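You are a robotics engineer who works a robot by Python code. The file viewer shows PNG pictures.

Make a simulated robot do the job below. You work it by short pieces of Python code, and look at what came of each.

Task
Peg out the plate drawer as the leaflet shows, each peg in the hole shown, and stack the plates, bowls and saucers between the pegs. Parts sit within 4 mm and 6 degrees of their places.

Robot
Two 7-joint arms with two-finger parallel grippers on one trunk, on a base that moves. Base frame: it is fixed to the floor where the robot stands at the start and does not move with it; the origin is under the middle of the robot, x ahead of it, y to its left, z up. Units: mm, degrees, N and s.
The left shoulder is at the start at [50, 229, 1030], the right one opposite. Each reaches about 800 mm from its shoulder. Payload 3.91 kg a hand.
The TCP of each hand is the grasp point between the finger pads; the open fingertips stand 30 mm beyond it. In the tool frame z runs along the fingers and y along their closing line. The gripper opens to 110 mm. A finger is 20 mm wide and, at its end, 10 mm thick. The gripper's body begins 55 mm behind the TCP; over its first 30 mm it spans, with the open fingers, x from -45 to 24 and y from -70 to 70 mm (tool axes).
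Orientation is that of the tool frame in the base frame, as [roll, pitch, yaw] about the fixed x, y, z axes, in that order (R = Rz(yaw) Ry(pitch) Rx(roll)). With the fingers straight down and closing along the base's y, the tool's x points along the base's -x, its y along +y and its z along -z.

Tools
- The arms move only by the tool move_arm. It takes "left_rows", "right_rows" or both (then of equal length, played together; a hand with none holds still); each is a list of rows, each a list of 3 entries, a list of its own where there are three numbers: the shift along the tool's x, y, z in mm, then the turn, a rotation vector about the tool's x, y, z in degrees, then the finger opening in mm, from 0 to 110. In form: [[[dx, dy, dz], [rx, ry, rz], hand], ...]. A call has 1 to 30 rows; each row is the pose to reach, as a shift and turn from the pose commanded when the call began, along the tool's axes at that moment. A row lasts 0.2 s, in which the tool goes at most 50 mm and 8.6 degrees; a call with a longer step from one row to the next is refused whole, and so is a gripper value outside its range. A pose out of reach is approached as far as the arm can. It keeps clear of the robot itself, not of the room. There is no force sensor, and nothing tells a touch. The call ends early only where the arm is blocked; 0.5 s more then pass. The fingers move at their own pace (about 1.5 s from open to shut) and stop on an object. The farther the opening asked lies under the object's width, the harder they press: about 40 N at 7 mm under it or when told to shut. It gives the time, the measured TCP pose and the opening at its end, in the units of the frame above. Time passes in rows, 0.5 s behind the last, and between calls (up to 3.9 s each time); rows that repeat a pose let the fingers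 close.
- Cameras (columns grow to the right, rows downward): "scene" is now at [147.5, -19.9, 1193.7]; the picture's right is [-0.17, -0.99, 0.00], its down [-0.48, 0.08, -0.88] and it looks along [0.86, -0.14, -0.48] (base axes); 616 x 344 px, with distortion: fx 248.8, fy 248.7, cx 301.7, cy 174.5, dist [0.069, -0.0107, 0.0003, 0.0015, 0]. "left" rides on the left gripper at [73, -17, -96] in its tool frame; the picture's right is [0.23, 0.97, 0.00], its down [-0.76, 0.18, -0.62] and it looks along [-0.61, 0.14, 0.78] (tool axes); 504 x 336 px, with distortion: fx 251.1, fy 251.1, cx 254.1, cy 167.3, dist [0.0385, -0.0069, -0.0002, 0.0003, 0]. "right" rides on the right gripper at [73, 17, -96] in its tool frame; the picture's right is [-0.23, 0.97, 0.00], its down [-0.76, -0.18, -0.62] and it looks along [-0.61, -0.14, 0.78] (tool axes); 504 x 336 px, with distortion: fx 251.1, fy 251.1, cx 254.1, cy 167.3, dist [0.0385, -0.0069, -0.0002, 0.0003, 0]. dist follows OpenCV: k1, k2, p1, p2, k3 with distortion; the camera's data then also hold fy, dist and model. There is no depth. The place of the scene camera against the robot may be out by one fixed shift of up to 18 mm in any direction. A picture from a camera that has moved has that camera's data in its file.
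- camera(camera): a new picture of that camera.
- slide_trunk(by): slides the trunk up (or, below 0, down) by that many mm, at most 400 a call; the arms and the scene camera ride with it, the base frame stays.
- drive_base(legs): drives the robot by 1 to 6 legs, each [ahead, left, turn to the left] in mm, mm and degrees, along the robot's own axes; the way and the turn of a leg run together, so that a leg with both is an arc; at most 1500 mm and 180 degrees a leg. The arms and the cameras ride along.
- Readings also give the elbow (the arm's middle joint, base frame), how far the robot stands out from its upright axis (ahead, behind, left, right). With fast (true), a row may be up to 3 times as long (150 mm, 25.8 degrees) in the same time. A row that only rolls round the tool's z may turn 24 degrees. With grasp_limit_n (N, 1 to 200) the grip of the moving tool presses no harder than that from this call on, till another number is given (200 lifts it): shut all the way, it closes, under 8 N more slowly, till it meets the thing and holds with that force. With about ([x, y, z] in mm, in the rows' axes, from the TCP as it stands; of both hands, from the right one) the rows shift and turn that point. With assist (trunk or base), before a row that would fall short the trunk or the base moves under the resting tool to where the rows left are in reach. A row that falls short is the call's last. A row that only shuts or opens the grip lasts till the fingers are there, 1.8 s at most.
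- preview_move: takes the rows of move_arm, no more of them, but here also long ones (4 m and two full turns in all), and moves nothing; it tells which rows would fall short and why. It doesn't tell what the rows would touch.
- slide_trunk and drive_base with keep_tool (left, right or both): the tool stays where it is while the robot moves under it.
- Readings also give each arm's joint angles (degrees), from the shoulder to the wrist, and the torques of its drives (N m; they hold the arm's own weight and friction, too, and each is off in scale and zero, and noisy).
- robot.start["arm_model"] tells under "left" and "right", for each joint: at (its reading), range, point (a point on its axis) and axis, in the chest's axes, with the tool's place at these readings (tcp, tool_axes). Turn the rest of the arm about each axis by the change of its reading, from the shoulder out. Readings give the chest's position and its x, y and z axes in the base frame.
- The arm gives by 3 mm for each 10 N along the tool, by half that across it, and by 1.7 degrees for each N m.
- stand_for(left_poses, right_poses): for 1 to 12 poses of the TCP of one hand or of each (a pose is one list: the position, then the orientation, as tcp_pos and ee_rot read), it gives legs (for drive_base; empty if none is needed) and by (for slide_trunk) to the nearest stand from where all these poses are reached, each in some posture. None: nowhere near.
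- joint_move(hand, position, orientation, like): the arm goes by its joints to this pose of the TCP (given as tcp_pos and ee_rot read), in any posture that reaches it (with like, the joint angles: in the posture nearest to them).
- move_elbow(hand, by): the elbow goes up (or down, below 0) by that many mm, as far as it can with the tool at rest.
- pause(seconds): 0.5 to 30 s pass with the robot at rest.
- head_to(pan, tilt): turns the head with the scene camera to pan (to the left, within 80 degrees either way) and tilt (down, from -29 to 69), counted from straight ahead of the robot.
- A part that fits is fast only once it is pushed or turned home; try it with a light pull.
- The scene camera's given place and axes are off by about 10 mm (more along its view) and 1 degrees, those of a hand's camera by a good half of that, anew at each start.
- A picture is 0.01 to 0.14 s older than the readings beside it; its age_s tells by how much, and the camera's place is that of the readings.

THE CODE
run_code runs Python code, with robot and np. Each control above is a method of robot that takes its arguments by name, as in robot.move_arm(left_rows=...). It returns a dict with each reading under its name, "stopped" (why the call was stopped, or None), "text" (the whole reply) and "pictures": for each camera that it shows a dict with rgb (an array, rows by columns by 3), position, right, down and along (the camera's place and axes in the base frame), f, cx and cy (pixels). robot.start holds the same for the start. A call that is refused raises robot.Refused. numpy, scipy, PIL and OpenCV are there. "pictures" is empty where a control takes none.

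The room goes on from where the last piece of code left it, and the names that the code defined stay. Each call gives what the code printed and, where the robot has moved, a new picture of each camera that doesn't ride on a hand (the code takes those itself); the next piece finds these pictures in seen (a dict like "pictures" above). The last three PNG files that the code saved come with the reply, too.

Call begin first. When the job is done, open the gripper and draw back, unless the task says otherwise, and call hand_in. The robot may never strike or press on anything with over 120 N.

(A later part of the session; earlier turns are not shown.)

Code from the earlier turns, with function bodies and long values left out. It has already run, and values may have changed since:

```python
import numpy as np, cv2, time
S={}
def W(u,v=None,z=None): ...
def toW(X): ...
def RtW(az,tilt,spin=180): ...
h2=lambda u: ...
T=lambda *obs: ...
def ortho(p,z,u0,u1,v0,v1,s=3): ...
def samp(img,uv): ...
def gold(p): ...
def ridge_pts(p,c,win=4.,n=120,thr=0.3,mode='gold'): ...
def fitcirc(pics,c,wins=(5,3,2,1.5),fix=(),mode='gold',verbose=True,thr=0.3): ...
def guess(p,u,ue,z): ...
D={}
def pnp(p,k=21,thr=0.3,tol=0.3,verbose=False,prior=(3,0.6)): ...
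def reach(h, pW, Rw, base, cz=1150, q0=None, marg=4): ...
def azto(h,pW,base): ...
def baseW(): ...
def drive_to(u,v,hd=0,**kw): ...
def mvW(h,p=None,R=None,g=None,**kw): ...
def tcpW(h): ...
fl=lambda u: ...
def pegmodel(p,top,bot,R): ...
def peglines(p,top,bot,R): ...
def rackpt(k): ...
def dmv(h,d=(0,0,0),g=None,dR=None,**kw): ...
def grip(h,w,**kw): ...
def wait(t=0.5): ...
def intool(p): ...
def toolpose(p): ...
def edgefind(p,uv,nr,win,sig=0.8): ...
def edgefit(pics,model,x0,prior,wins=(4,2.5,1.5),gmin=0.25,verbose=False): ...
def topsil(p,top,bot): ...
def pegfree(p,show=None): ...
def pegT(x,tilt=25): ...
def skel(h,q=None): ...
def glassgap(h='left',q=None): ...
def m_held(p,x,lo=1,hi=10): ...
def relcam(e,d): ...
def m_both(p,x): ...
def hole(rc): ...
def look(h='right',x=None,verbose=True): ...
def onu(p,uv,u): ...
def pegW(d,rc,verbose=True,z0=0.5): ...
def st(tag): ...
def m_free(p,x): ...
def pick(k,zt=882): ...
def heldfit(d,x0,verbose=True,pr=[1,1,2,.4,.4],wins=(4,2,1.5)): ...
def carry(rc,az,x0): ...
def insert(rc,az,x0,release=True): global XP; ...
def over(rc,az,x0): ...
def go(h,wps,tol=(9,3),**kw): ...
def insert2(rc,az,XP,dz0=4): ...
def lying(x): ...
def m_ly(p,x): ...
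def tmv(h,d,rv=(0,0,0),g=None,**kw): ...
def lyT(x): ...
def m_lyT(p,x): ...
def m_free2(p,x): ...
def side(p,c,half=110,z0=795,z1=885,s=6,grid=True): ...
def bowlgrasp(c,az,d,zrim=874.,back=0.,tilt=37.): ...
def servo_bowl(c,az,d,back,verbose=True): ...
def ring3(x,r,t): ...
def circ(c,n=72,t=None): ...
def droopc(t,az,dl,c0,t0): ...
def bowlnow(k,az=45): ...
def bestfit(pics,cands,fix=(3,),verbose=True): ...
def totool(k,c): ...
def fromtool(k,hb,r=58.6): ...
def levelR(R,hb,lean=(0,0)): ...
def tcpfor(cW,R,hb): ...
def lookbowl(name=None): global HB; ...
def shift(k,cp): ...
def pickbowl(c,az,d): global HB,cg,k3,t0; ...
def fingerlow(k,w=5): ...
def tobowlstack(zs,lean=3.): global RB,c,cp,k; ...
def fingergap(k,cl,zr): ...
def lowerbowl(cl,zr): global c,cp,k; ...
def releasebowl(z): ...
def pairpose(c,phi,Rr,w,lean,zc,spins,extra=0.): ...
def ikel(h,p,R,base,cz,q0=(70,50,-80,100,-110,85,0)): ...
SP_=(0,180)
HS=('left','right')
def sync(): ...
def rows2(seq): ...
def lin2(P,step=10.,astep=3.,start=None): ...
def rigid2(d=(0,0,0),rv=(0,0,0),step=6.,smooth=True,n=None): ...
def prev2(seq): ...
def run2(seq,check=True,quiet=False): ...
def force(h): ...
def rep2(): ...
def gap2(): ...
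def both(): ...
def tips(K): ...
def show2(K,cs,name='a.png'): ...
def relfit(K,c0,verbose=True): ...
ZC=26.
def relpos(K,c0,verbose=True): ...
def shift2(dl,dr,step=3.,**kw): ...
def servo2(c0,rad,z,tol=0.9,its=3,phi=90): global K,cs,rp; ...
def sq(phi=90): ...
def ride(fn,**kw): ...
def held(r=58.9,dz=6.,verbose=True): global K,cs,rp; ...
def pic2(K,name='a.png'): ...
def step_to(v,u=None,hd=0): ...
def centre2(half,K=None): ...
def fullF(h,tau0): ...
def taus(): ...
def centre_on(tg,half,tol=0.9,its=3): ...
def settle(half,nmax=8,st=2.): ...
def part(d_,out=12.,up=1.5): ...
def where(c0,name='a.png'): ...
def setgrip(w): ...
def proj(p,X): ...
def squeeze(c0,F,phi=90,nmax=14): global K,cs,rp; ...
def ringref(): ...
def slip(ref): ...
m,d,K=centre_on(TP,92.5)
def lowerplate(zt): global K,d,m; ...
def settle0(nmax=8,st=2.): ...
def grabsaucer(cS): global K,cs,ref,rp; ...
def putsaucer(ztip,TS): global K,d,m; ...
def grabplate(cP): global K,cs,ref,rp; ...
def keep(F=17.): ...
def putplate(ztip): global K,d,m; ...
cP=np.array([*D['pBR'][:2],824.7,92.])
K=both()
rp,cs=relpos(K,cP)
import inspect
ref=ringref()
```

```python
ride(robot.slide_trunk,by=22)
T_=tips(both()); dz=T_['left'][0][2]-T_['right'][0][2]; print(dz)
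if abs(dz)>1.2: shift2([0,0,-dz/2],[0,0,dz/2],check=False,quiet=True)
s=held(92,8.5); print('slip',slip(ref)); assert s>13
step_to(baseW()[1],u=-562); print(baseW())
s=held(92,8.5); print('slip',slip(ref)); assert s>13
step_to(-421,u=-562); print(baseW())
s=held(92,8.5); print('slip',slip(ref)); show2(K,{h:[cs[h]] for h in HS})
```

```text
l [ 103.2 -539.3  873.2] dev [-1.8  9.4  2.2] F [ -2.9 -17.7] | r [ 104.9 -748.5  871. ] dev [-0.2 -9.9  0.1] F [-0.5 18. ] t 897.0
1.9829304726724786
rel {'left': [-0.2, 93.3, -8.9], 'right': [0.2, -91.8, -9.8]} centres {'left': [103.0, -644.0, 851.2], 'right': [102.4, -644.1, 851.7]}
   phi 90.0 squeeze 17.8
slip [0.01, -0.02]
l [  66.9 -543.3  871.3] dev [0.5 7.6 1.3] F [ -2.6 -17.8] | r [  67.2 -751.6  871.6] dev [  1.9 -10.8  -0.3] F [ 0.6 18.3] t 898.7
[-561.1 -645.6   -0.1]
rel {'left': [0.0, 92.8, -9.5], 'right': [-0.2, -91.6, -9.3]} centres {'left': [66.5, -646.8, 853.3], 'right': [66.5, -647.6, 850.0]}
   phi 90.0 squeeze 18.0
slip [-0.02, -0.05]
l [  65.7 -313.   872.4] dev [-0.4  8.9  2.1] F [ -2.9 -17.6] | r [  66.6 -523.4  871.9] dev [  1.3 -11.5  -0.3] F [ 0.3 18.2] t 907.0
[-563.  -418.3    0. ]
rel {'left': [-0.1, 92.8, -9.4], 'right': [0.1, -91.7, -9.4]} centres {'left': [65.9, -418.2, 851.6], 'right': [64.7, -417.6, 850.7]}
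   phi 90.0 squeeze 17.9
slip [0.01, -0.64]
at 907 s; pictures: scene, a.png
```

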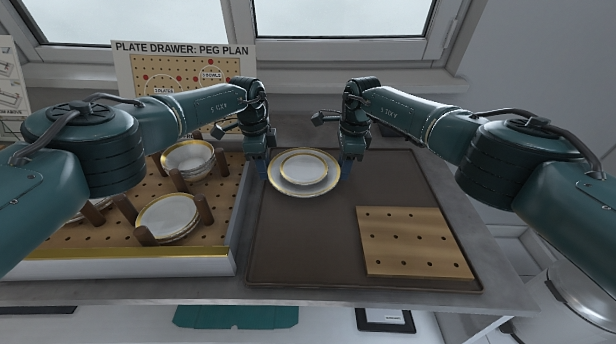

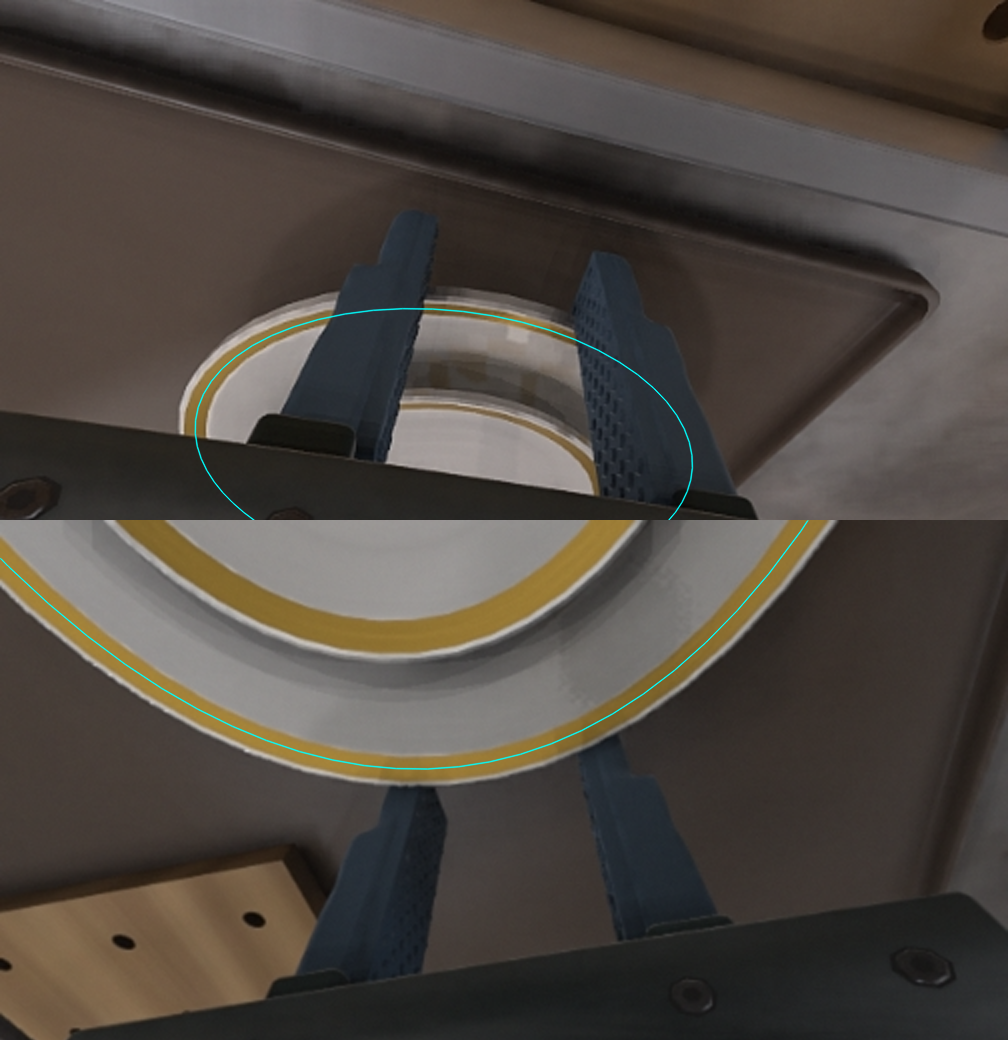

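```python
c=np.mean([cs[h][:2] for h in HS],axis=0); e=np.array([-74,-420.])-c
for i in range(3):
    run2(rigid2(d=np.r_[e/3,0],step=6),quiet=True); keep()
s=held(92,8.5); print('slip',slip(ref)); show2(K,{h:[cs[h]] for h in HS}); print(tcpW('left'),tcpW('right'),S['chest position'])
```

```text
squeeze 18.6 -> 18.6
squeeze 18.7 -> 18.7
squeeze 19.8 -> 17.1
rel {'left': [-1.0, 91.0, -11.6], 'right': [0.2, -91.4, -8.7]} centres {'left': [-73.4, -418.1, 852.3], 'right': [-74.8, -419.5, 852.4]}
   phi 90.1 squeeze 17.1
slip [-0.18, -0.31]
[ -73.9 -315.3  871.5] [ -73.2 -525.4  872.7] [324.6, -286.1, 1164.9]
at 916 s; pictures: scene, a.png
```

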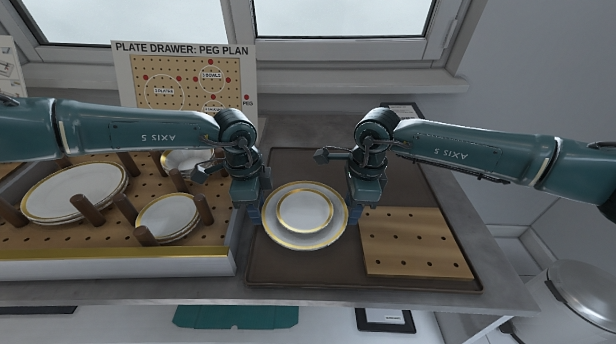

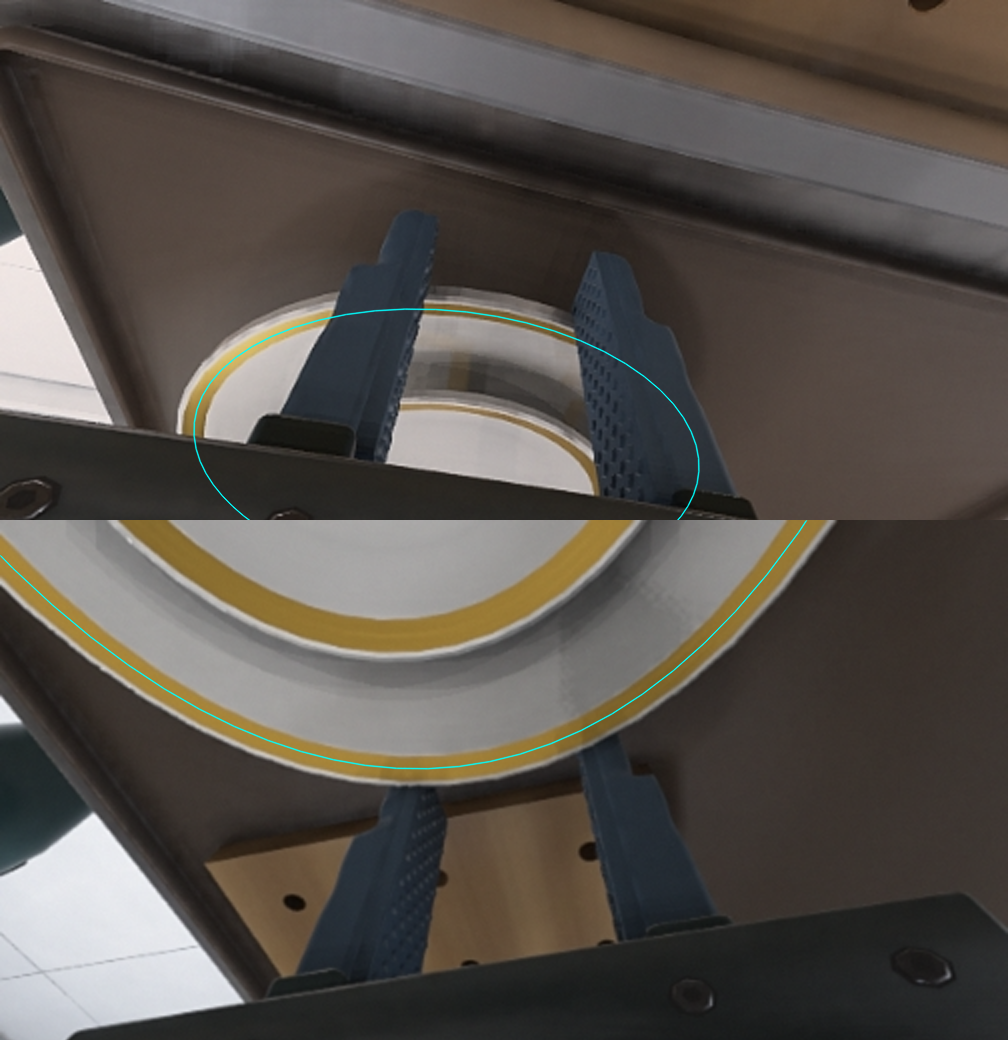

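```python
z=np.mean([tcpW(h)[2] for h in HS])
run2(rigid2(d=(0,0,851-z),step=3),quiet=True); print(tcpW('left'),tcpW('right'))
settle0()
s=held(92,8.5); print('slip',slip(ref)); show2(K,{h:[cs[h]] for h in HS})
```

```text
[ -72.8 -316.   848.2] [ -73.  -525.7  851. ]
   z 848.1 Fz [ 0.  -1.7] lag 0.5
   z 846.0 Fz [-1.2 -0.9] lag 0.4
   z 845.9 Fz [-1.3 -1.5] lag 2.3
   z 845.7 Fz [-4.1 -2.8] lag 4.1
rel {'left': [-0.1, 93.1, -9.1], 'right': [0.0, -91.6, -9.2]} centres {'left': [-72.0, -421.5, 825.5], 'right': [-73.1, -419.6, 824.8]}
   phi 89.7 squeeze 17.3
slip [-0.11, -0.31]
at 921 s; pictures: scene, a.png
```

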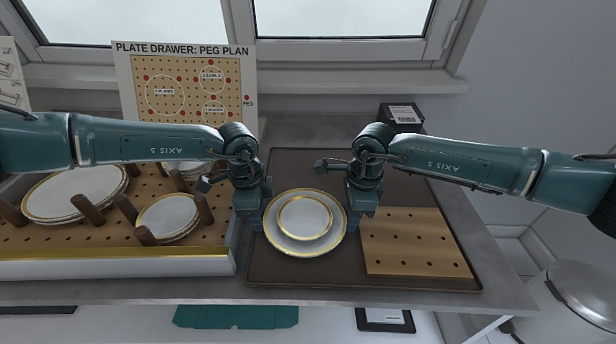

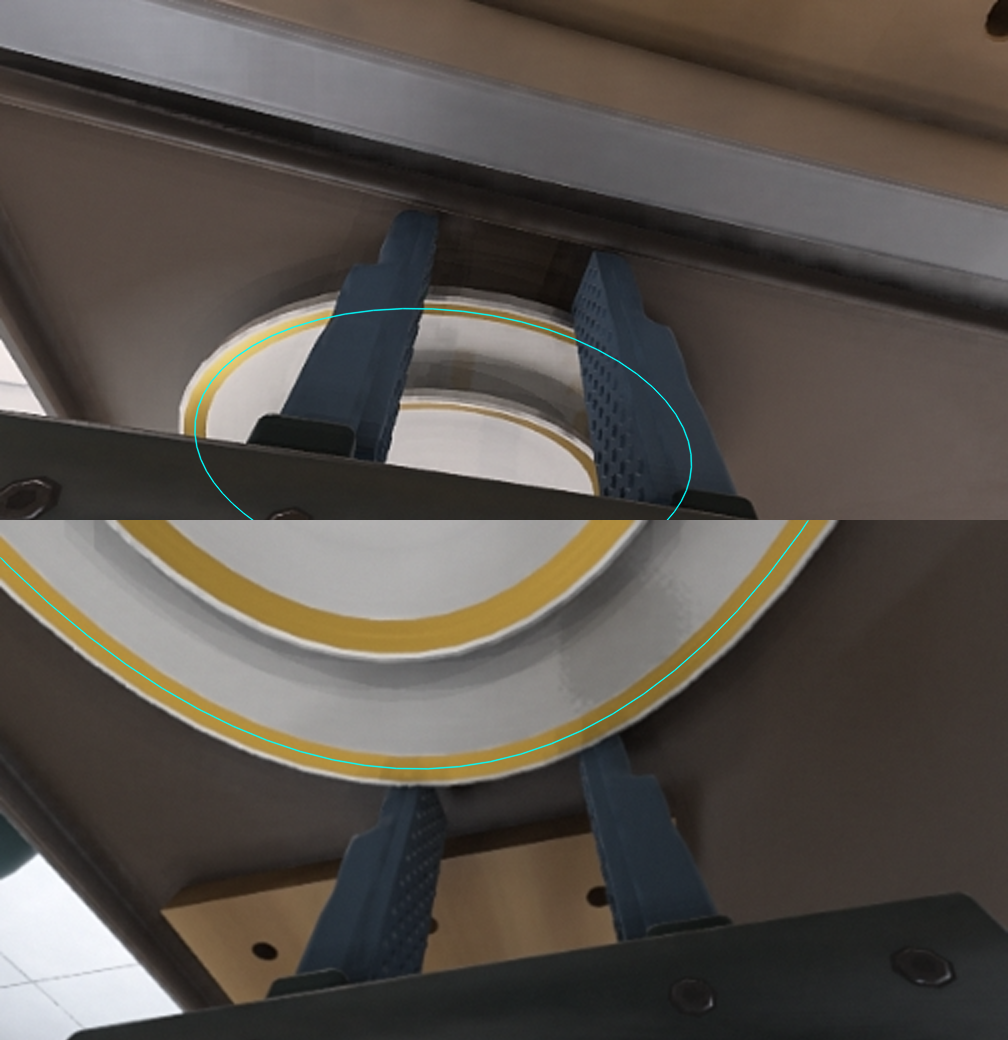

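```python
part(np.array([0,1.,0]),out=14,up=2); run2(rigid2(d=(0,0,30),step=10),check=False)
cP=np.r_[np.mean([cs[h][:2] for h in HS],axis=0),824.7,92]
K=both(); rp,cs=relpos(K,cP)
cP=np.r_[np.mean([cs[h][:2] for h in HS],axis=0),824.7,92]; cS=np.r_[cP[:2],831.7,58.9]
rp2,cs2=relpos(K,cS)
show2(K,{h:[cs[h],cs2[h]] for h in HS}); print(cP,cS,S['chest position'],baseW())
```

```text
l [ -74.2 -309.4  847.1] dev [-1.  -0.8  3.9] F [-0.5  0.5] | r [ -73.4 -531.6  846.7] dev [ 0.7 -2.1  1.6] F [0.3 0.6] t 923.9
l [ -74.8 -308.7  875.5] dev [-1.6 -0.1  2.3] F [-0.3  0.5] | r [ -74.2 -532.8  875.9] dev [-0.2 -3.3  0.8] F [-0.   0.5] t 925.3
rel {'left': [-0.6, 98.8, 21.4], 'right': [-0.1, -97.5, 23.5]} centres {'left': [-73.3, -421.1, 824.4], 'right': [-75.6, -418.8, 824.6]}
rel {'left': [-0.4, 98.2, 14.0], 'right': [-0.1, -97.3, 16.5]} centres {'left': [-73.5, -420.4, 831.7], 'right': [-75.7, -419.0, 831.7]}
[ -74.5 -419.9  824.7   92. ] [ -74.5 -419.9  831.7   58.9] [325.4, -287.6, 1163.9] [-563.  -418.3    0. ]
at 925 s; pictures: scene, a.png
```

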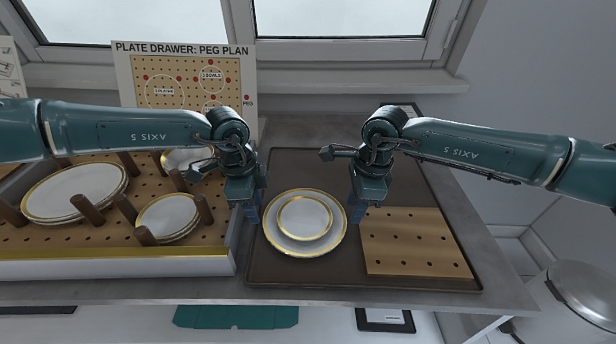

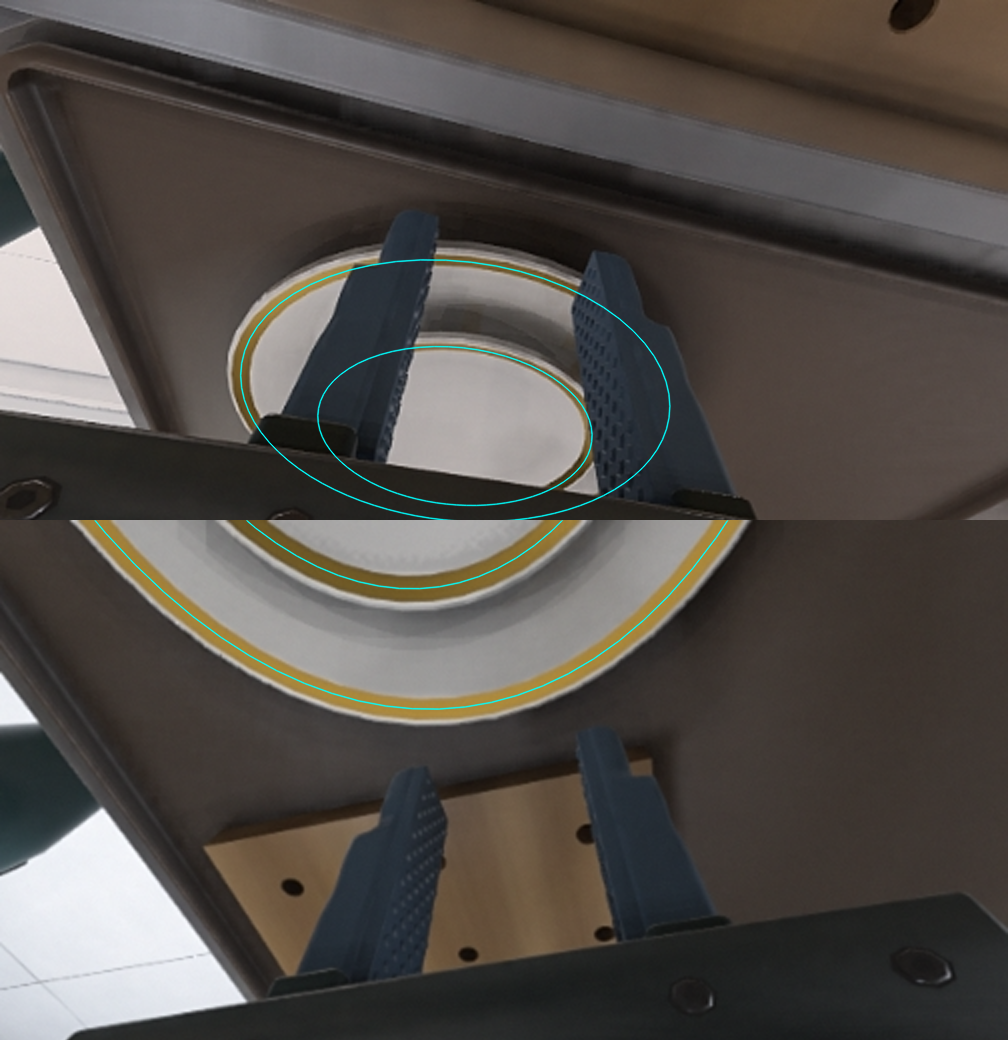

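```python
ride(robot.slide_trunk,by=float(1172-S['chest position'][2]))
grabsaucer(cS)
```

```text
l [ -74.6 -309.5  884.3] dev [-0.9 -1.4  5.2] F [-0.2  0.5] | r [ -72.6 -530.5  886. ] dev [ 1.9 -1.5  5. ] F [-0.1  0.5] t 926.0
rel {'left': [-0.7, 66.4, 5.2], 'right': [-1.0, -65.8, 6.1]} centres {'left': [-74.3, -420.8, 832.2], 'right': [-73.9, -421.2, 832.1]}
l [ -73.3 -341.   860.8] dev [0.5 0.8 0.2] F [-0.4  0.3] | r [ -73.5 -499.7  857.7] dev [-0.  -1.1 -2. ] F [-0.1  0.7] t 930.1
rel {'left': [0.4, 65.6, -1.0], 'right': [-0.3, -65.6, -2.0]} centres {'left': [-75.1, -419.1, 831.8], 'right': [-74.8, -420.3, 831.2]}
l [ -73.6 -344.   855.9] dev [ 0.5 -0.6 -0. ] F [0.1 0.4] | r [ -73.7 -499.5  855.2] dev [-0.6 -2.5 -0.8] F [-0.4  0.4] t 931.0
rel {'left': [-1.0, 63.6, -6.3], 'right': [-0.7, -64.3, -5.7]} centres {'left': [-72.4, -420.0, 832.6], 'right': [-74.9, -420.6, 831.1]}
l [ -75.4 -342.4  856.3] dev [-1.9  0.7 -0. ] F [0.6 0.7] | r [ -71.9 -496.8  854.4] dev [ 0.8  0.  -1.6] F [-0.2  0.4] t 931.7
rel {'left': [-0.1, 64.5, -5.9], 'right': [1.0, -63.7, -6.0]} centres {'left': [-73.3, -420.0, 832.0], 'right': [-74.2, -420.0, 831.9]}
l [ -75.5 -342.6  856.3] dev [-2.   0.9 -0.2] F [-0.   0.4] | r [ -73.6 -498.3  856.1] dev [-0.2 -1.3 -0.1] F [0.  0.6] t 932.3
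rel {'left': [-0.3, 64.1, -6.1], 'right': [-0.4, -64.5, -5.7]} centres {'left': [-73.3, -420.0, 832.0], 'right': [-74.9, -420.0, 831.7]}
rel {'left': [0.4, 61.5, -5.5], 'right': [-0.7, -60.3, -5.3]} centres {'left': [-72.8, -419.9, 831.3], 'right': [-74.4, -420.5, 832.4]}
l [ -72.3 -345.9  856.7] dev [1.2 7.4 0.2] F [ -0.4 -11.7] | r [ -73.3 -493.7  855.2] dev [ 0.2 -6.5 -1. ] F [-0.2 13.4] t 936.1
squeeze 12.6
l [ -72.4 -346.6  864.8] dev [ 0.2  6.8 -5.1] F [ -0.9 -10.6] | r [ -74.  -494.2  863.8] dev [-1.5 -7.  -5.8] F [-1.2 12.4] t 936.9
rel {'left': [0.1, 61.3, -5.7], 'right': [-0.4, -60.2, -5.2]} centres {'left': [-72.8, -421.1, 840.1], 'right': [-73.9, -419.6, 839.7]}
   phi 89.2 squeeze 11.5
slip px [-0.06, 0.1]
rel {'left': [44.9, 44.7, -3.1], 'right': [-43.0, -42.9, -6.8]} centres {'left': [-74.7, -420.5, 840.5], 'right': [-74.0, -419.7, 840.9]}
   phi 45.1 squeeze 13.3
slip px [-0.16, -0.34]
at 942 s; pictures: scene, a.png
```

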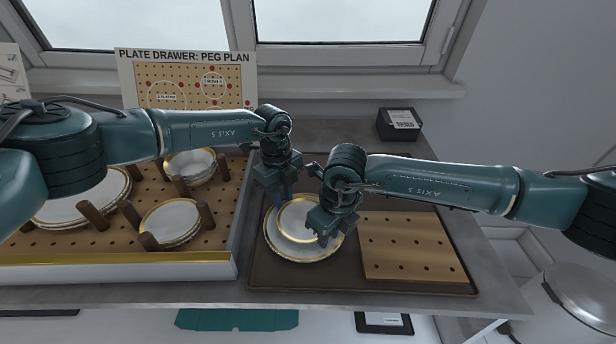

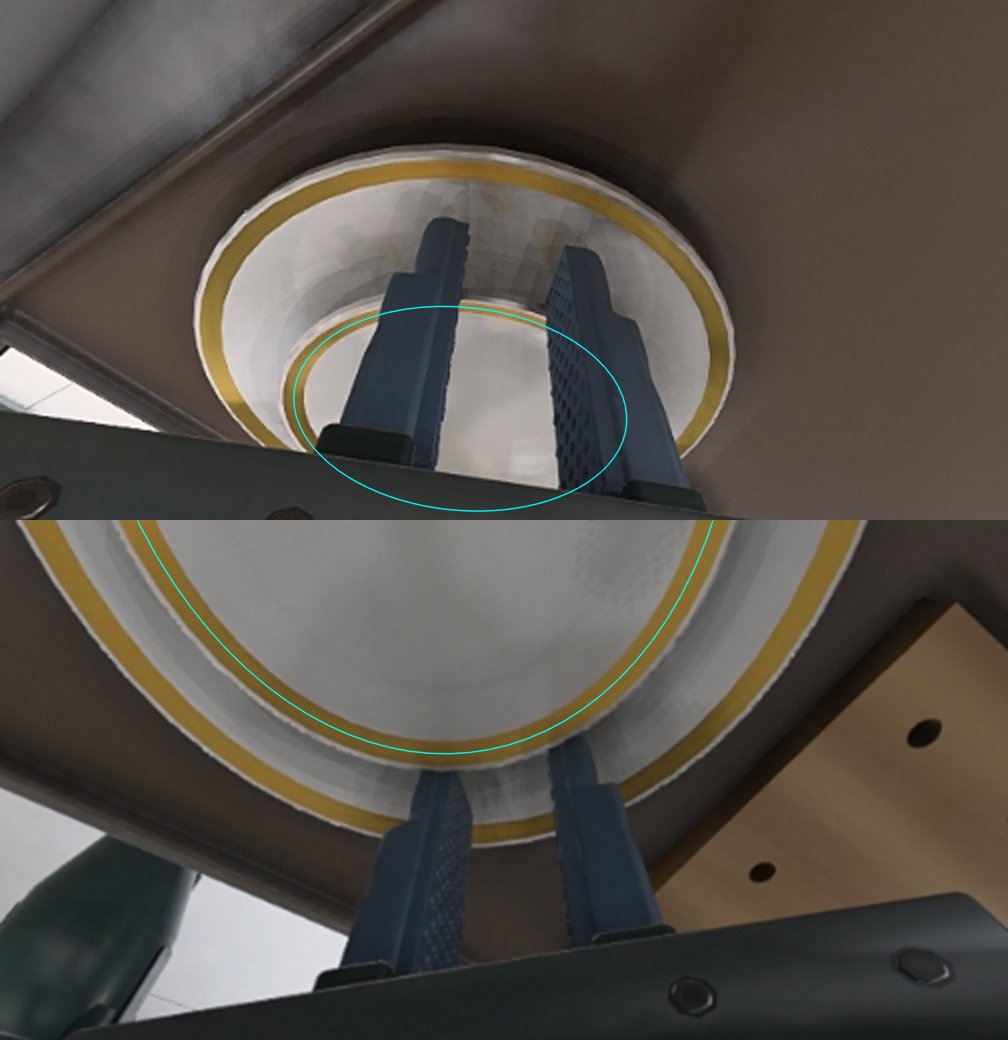

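```python
putsaucer(852,[-79.7,-119.8]); print(m,d)
```

```text
l [ -21.5 -365.5  961. ] dev [ 3.5  7.4 -4.1] F [-10.8  -9.3] | r [-123.9 -470.9  958.8] dev [-4.4 -3.3 -6.1] F [8.9 8.9] t 943.9
rel {'left': [43.2, 43.5, -5.6], 'right': [-42.8, -42.6, -5.7]} centres {'left': [-72.3, -418.0, 936.5], 'right': [-74.2, -418.3, 937.2]}
   phi 44.7 squeeze 13.6
slip px [-0.14, -0.36]
l [-26.1 -74.5 962.1] dev [ 5.2  5.7 -0.4] F [-10.6  -9.3] | r [-131.6 -178.6  960.4] dev [-5.  -4.5 -4.6] F [9.4 9.4] t 947.7
mid [ -78.9 -126.6  931.6] tips z 931.7 931.5 phi 44.5 span 123.0 holes [10, 0] squeeze 13.7
mid [ -79.7 -119.5  932. ] tips z 931.5 932.4 phi 44.5 span 121.9 holes [12, 0] squeeze 13.4
l [-26.6 -66.5 939.1] dev [ 6.   5.4 -4.8] F [ -9.7 -10. ] | r [-130.5 -171.5  940.8] dev [-2.5 -5.6 -5.6] F [9.5 9.7] t 949.5
mid [ -79.1 -119.5  910.6] tips z 909.8 911.5 phi 44.7 span 122.7 holes [10, 0] squeeze 13.8
l [-25.4 -67.3 909.1] dev [ 7.5  4.2 -3.1] F [ -9.8 -10.1] | r [-131.3 -170.9  909.1] dev [-3.1 -5.5 -5.6] F [9.1 9.1] t 950.6
mid [ -79.1 -118.7  879.4] tips z 879.1 879.7 phi 44.6 span 122.9 holes [10, 0] squeeze 13.5
l [-26.6 -67.7 889.3] dev [ 6.6  4.2 -3.4] F [-10.3  -9.9] | r [-130.3 -170.6  890.6] dev [-1.8 -4.7 -4.6] F [10.1  9.9] t 951.5
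mid [ -79.  -119.1  860.5] tips z 860.0 861.1 phi 44.6 span 122.2 holes [9, 0] squeeze 14.2
mid [ -79.9 -119.   859.7] tips z 859.6 859.9 phi 44.6 span 122.6 holes [9, 0] squeeze 14.1
mid [ -79.9 -119.   859.7] tips z 859.5 859.9 phi 44.6 span 122.6 holes [9, 0] squeeze 14.1
mid [ -79.4 -119.5  857.7] tips z 857.5 857.9 phi 44.9 span 122.8 holes [9, 0] squeeze 13.6
   Fz [-2.5 -0.4] lag -0.0
mid [ -79.4 -119.3  855.6] tips z 855.3 856.0 phi 44.7 span 122.2 holes [9, 0] squeeze 14.1
   Fz [-2.2 -1.5] lag -0.1
mid [ -79.5 -118.8  853.8] tips z 853.7 854.0 phi 44.2 span 121.8 holes [9, 0] squeeze 14.2
   Fz [-1.8 -0.8] lag 0.1
mid [ -79.5 -119.4  853.2] tips z 853.7 852.6 phi 44.5 span 123.1 holes [9, 0] squeeze 15.1
   Fz [-4.3 -3.1] lag 1.4
[ -79.5 -119.4  853.2] [87.8 86.2  1. ]
at 955 s; pictures: scene, a.png
```

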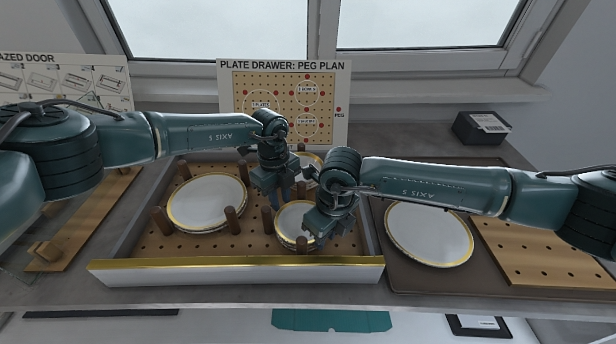

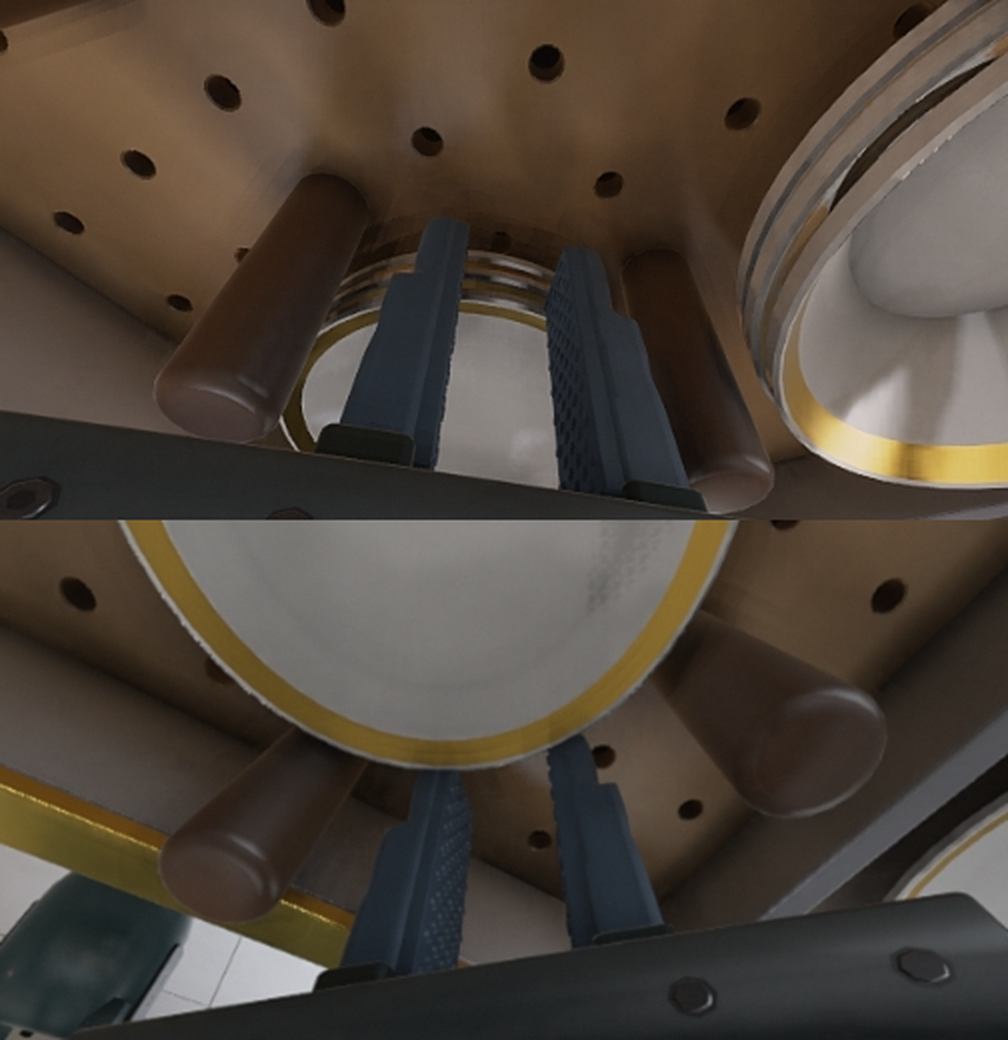

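```python
part(d,out=13,up=1); run2(rigid2(d=(0,0,20),step=6),check=False); ride(robot.slide_trunk,by=58)
c=where([-80,-120,858.6,58.9]); print(c); print({h:t[0].round(1) for h,t in tips(both()).items()},S['chest position'])
```

```text
l [-22.5 -64.8 881.6] dev [ 1.9 -1.5 -4.1] F [-0.3  0.6] | r [-137.4 -177.2  884.5] dev [ 0.9 -1.7 -3.7] F [0.2 0.3] t 957.6
l [-21.8 -64.2 901.8] dev [ 2.6 -0.8 -3.9] F [-0.5  0.4] | r [-138.2 -178.8  904.2] dev [ 0.1 -3.3 -4. ] F [0.4 0.5] t 959.2
l [-21.9 -65.8 959.2] dev [ 1.3 -2.5 -1.7] F [-0.9  0.5] | r [-139.2 -177.9  962.6] dev [-2.1 -2.4 -0.8] F [-0.2  0.3] t 960.5
[ -80.9 -120.7  858.2   58.9] n [70] mad 0.08
[ -80.9 -120.7  858.2   58.9]
{'left': array([-31.9, -74.7, 930. ]), 'right': array([-129.9, -168.3,  933. ])} [285.9, 7.2, 1262.8]
at 960 s; pictures: scene, a.png
```

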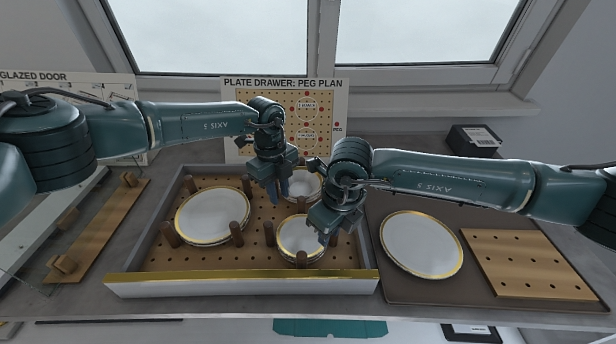

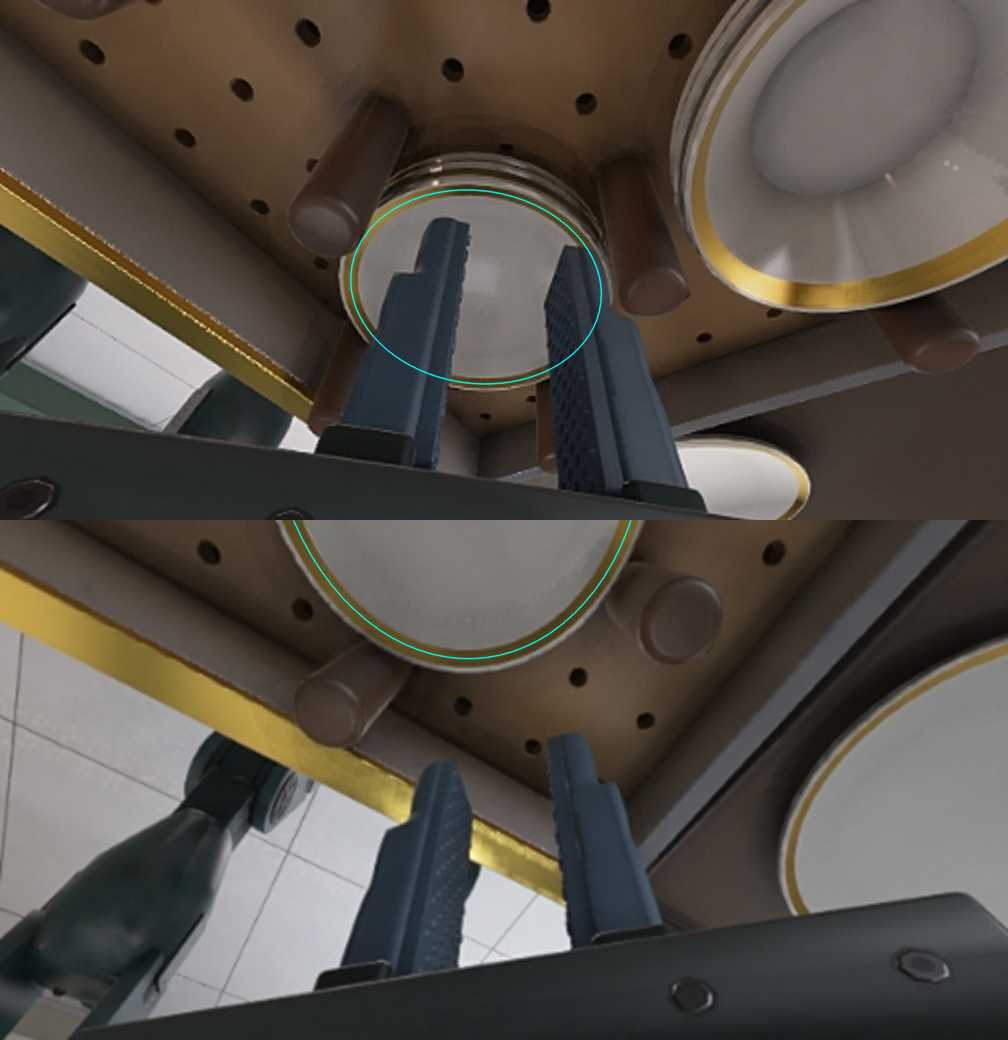

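```python
sync(); run2(rigid2(d=(0,0,10),rv=(0,0,45),step=10)); step_to(cP[1],u=-560); setgrip(40); print(baseW()); grabplate(cP)
```

```text
l [-79.9 -39.3 968.9] dev [-1.2  1.4 -0.3] F [0.2 0.7] | r [ -81.2 -202.4  972.3] dev [ 1.1  0.5 -0.3] F [-0.1  0.8] t 963.6
l [ -64.6 -335.1  969.3] dev [ 1.2 -0.4  0.3] F [0.2 0.4] | r [ -66.9 -497.4  973.2] dev [ 1.1 -0.5  0.9] F [-0.3  0.3] t 966.7
[-554.7 -417.4    0. ]
l [ -77.3 -307.2  875.7] dev [-3.1  2.2  3.3] F [0.8 0.5] | r [ -73.9 -531.4  874.9] dev [0.3 1.2 2.5] F [0.5 0.8] t 970.4
rel {'left': [0.1, 98.9, 9.4], 'right': [-0.4, -97.8, 10.5]} centres {'left': [-73.3, -421.3, 824.5], 'right': [-74.9, -420.3, 824.0]}
l [ -74.2 -311.   845.8] dev [ 0.4 -0.5 -1.4] F [0.  0.6] | r [ -74.  -530.5  843.9] dev [ 0.   0.  -2.1] F [0.1 0.7] t 973.0
rel {'left': [0.5, 96.6, -9.2], 'right': [-0.8, -95.9, -9.5]} centres {'left': [-73.3, -419.6, 826.2], 'right': [-75.3, -419.8, 824.8]}
l [ -74.3 -311.   846.1] dev [ 0.6 -1.1 -1.7] F [0.  0.7] | r [ -74.1 -532.3  845.8] dev [-0.7 -0.8 -1. ] F [-0.2  0.6] t 973.6
rel {'left': [0.4, 96.6, -8.9], 'right': [-0.9, -97.3, -8.3]} centres {'left': [-73.4, -419.8, 826.1], 'right': [-74.4, -420.7, 825.1]}
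rel {'left': [0.1, 93.3, -8.3], 'right': [0.1, -91.7, -8.1]} centres {'left': [-72.4, -421.8, 825.4], 'right': [-74.2, -421.5, 824.3]}
l [ -73.3 -316.8  846.1] dev [ 1.6  7.5 -1.7] F [ -0.4 -15.6] | r [ -72.6 -526.3  846.7] dev [ 0.8 -9.1 -0.1] F [ 1.2 17.4] t 978.9
squeeze 16.5
l [ -72.7 -316.4  851.1] dev [ 2.3  9.3 -7.9] F [ -1.9 -16.1] | r [ -72.4 -526.7  849.8] dev [ 1.2 -8.1 -8.3] F [-1.2 18.1] t 979.7
rel {'left': [-0.1, 92.7, -9.1], 'right': [0.0, -91.8, -8.4]} centres {'left': [-72.9, -421.2, 831.5], 'right': [-74.3, -421.8, 829.5]}
   phi 89.9 squeeze 17.1
slip px [-0.01, -0.06]
at 980 s; pictures: scene, a.png
```

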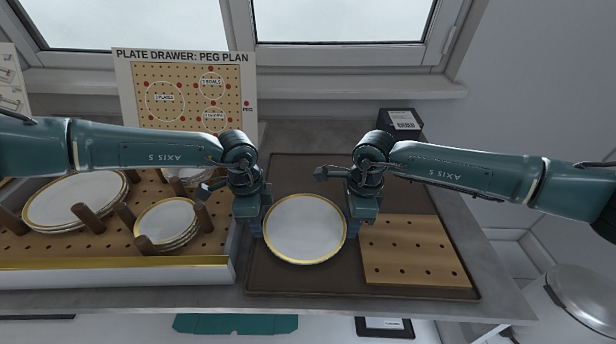

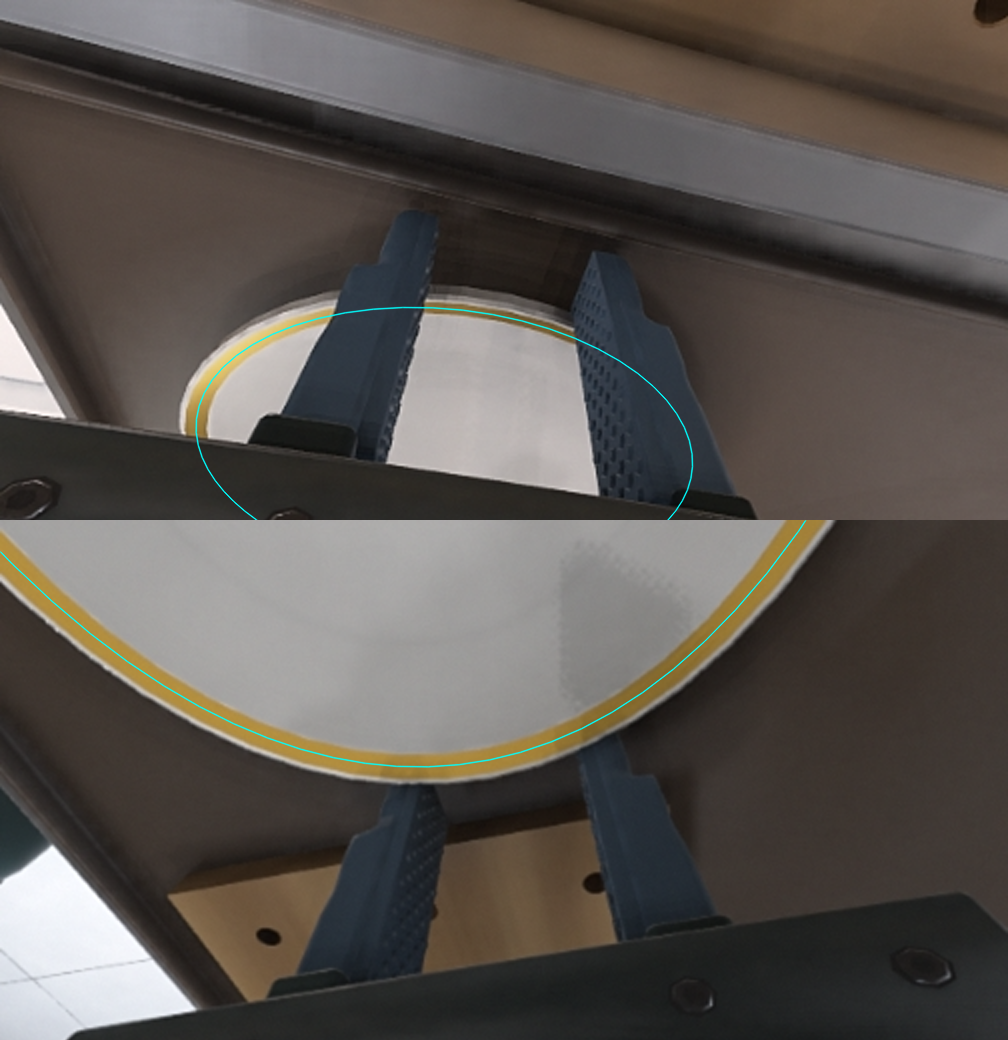

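```python
TP=[0.4,120.2]; putplate(854); print(m,d)
```

```text
l [ -72.8 -316.   949.5] dev [ 1.9  8.6 -5.3] F [ -2.3 -15.7] | r [ -72.4 -526.8  948.5] dev [ 0.9 -9.4 -5.4] F [-1.6 17.6] t 981.5
rel {'left': [-0.1, 93.0, -8.7], 'right': [0.2, -91.7, -8.3]} centres {'left': [-72.7, -420.7, 940.4], 'right': [-74.4, -421.0, 939.4]}
   phi 89.8 squeeze 17.3
slip px [-0.04, 0.05]
l [-77.9 104.5 961. ] dev [ 2.   7.4 -3.5] F [ -1.9 -16.4] | r [ -76.  -104.3  960.4] dev [ 1.3 -8.6 -3.2] F [-0.6 18.2] t 987.2
[-559.7   -1.     0.7] 226.0
mid [-77.3   0.5 931.2] tips z 931.4 931.1 phi 90.1 span 185.0 holes [10, 0] squeeze 17.3
squeeze 17.5 -> 17.5
squeeze 17.1 -> 17.1
squeeze 16.7 -> 16.7
mid [  1.1 120.3 932.1] tips z 932.1 932.0 phi 90.5 span 184.7 holes [17, 11] squeeze 16.6
mid [  1.2 120.8 915.9] tips z 916.6 915.2 phi 90.4 span 184.4 holes [17, 10] squeeze 15.9
mid [  1.1 120.4 916.1] tips z 916.8 915.5 phi 90.6 span 184.5 holes [16, 10] squeeze 16.4
mid [  0.5 120.2 892.1] tips z 893.1 891.0 phi 90.5 span 184.4 holes [16, 14] squeeze 15.8
174.0
l [ -0.6 225.3 889.8] dev [ 1.6  9.8 -3.9] F [ -1.3 -15.4] | r [  1.9  15.4 887.7] dev [ 1.5 -7.2 -5.1] F [-0.4 16.3] t 1000.8
mid [  0.1 120.2 859.8] tips z 860.6 859.1 phi 90.5 span 184.4 holes [7, 13] squeeze 15.9
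152.0
mid [  0.1 120.3 859.8] tips z 860.6 859.0 phi 90.4 span 184.4 holes [7, 14] squeeze 15.9
mid [  0.6 120.3 858. ] tips z 859.2 856.8 phi 90.6 span 184.8 holes [6, 12] squeeze 15.7
   Fz [0.1 0.5] lag 0.2
mid [  0.3 120.2 855.8] tips z 856.5 855.1 phi 90.4 span 184.4 holes [6, 13] squeeze 16.3
   Fz [2.2 0.3] lag 0.1
mid [  0.5 120.4 854.5] tips z 854.5 854.4 phi 90.5 span 184.4 holes [6, 12] squeeze 16.0
   Fz [ 1.4 -1.9] lag 0.7
mid [  0.5 120.4 854.4] tips z 854.3 854.5 phi 90.5 span 184.4 holes [6, 12] squeeze 17.0
   Fz [-1.9 -7.4] lag 2.6
[  0.5 120.4 854.4] [ -1.7 184.4  -0.1]
at 1004 s; pictures: scene, a.png
```

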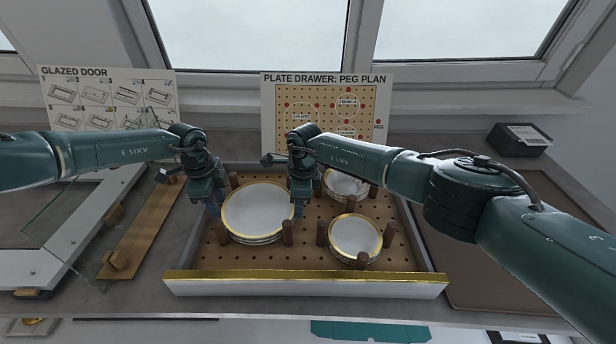

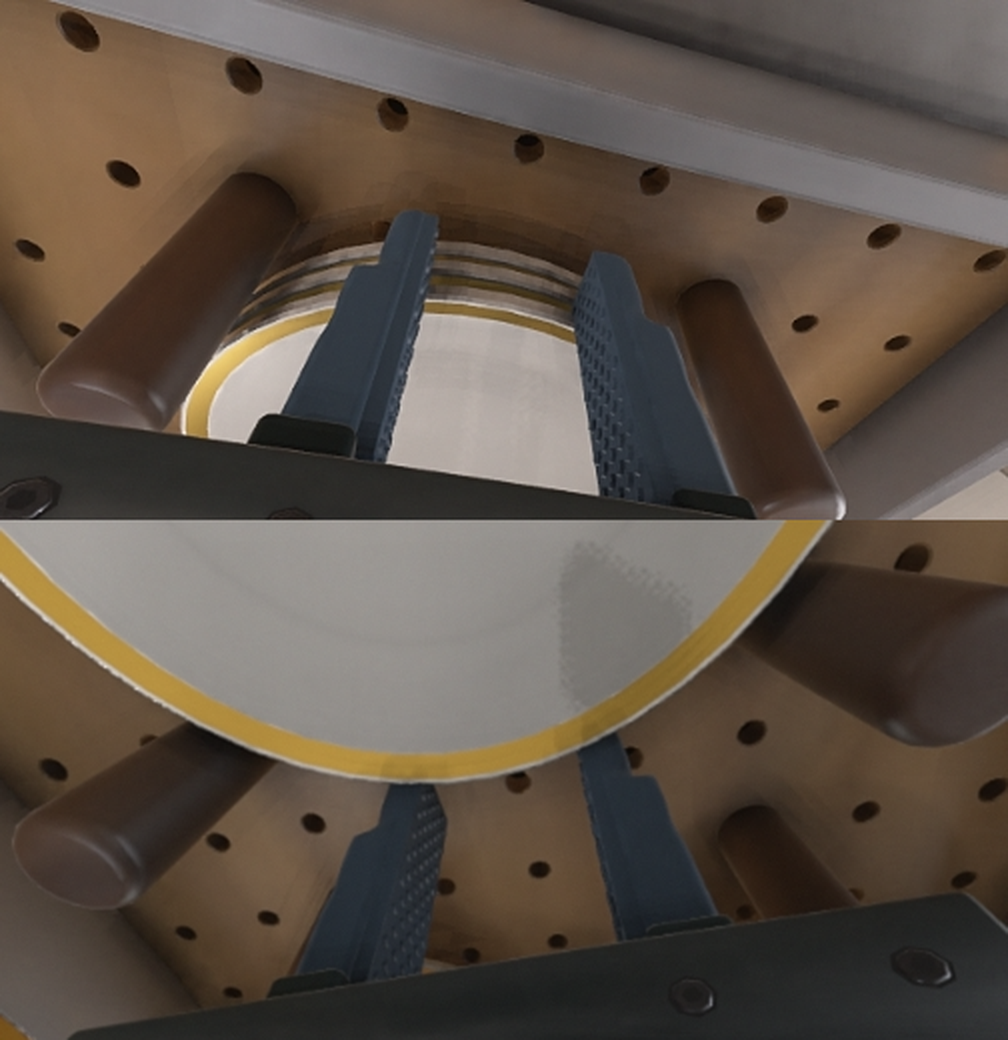

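```python
part(d,out=14.5,up=3); ride(robot.slide_trunk,by=float(min(32,S['trunk travel left (down, up)'][1]-4))); run2(rigid2(d=(0,0,46),step=10),check=False)
c=where([0,120,863,92]); print(c); print({h:t[0].round(1) for h,t in tips(both()).items()},S['chest position'],glassgap())
```

```text
l [ -1.9 230.4 887. ] dev [ 0.4  0.4 -1.7] F [-0.5  0.4] | r [  0.8   9.8 886.3] dev [ 0.3  1.7 -1.5] F [0.2 0.6] t 1006.4
l [  0.1 230.3 917.9] dev [ 3.   0.2 -0.8] F [-0.8  0.6] | r [ -0.6   8.8 917.2] dev [-0.5  0.6 -0.6] F [-0.4  0.5] t 1007.5
l [ -2.7 229.4 965.6] dev [ 0.3 -0.7  0.9] F [-0.6  0.4] | r [ -0.9   9.  964.4] dev [-0.8  0.8  0.6] F [-0.4  0.8] t 1009.2
[ -0.7 119.9 863.3  92. ] n [81, 39] mad 0.12
[ -0.7 119.9 863.3  92. ]
{'left': array([ -1.8, 216.9, 936.8]), 'right': array([ -1.5,  22.5, 935.4])} [281.8, 128.0, 1274.8] 188.0
at 1009 s; pictures: scene, a.png
```

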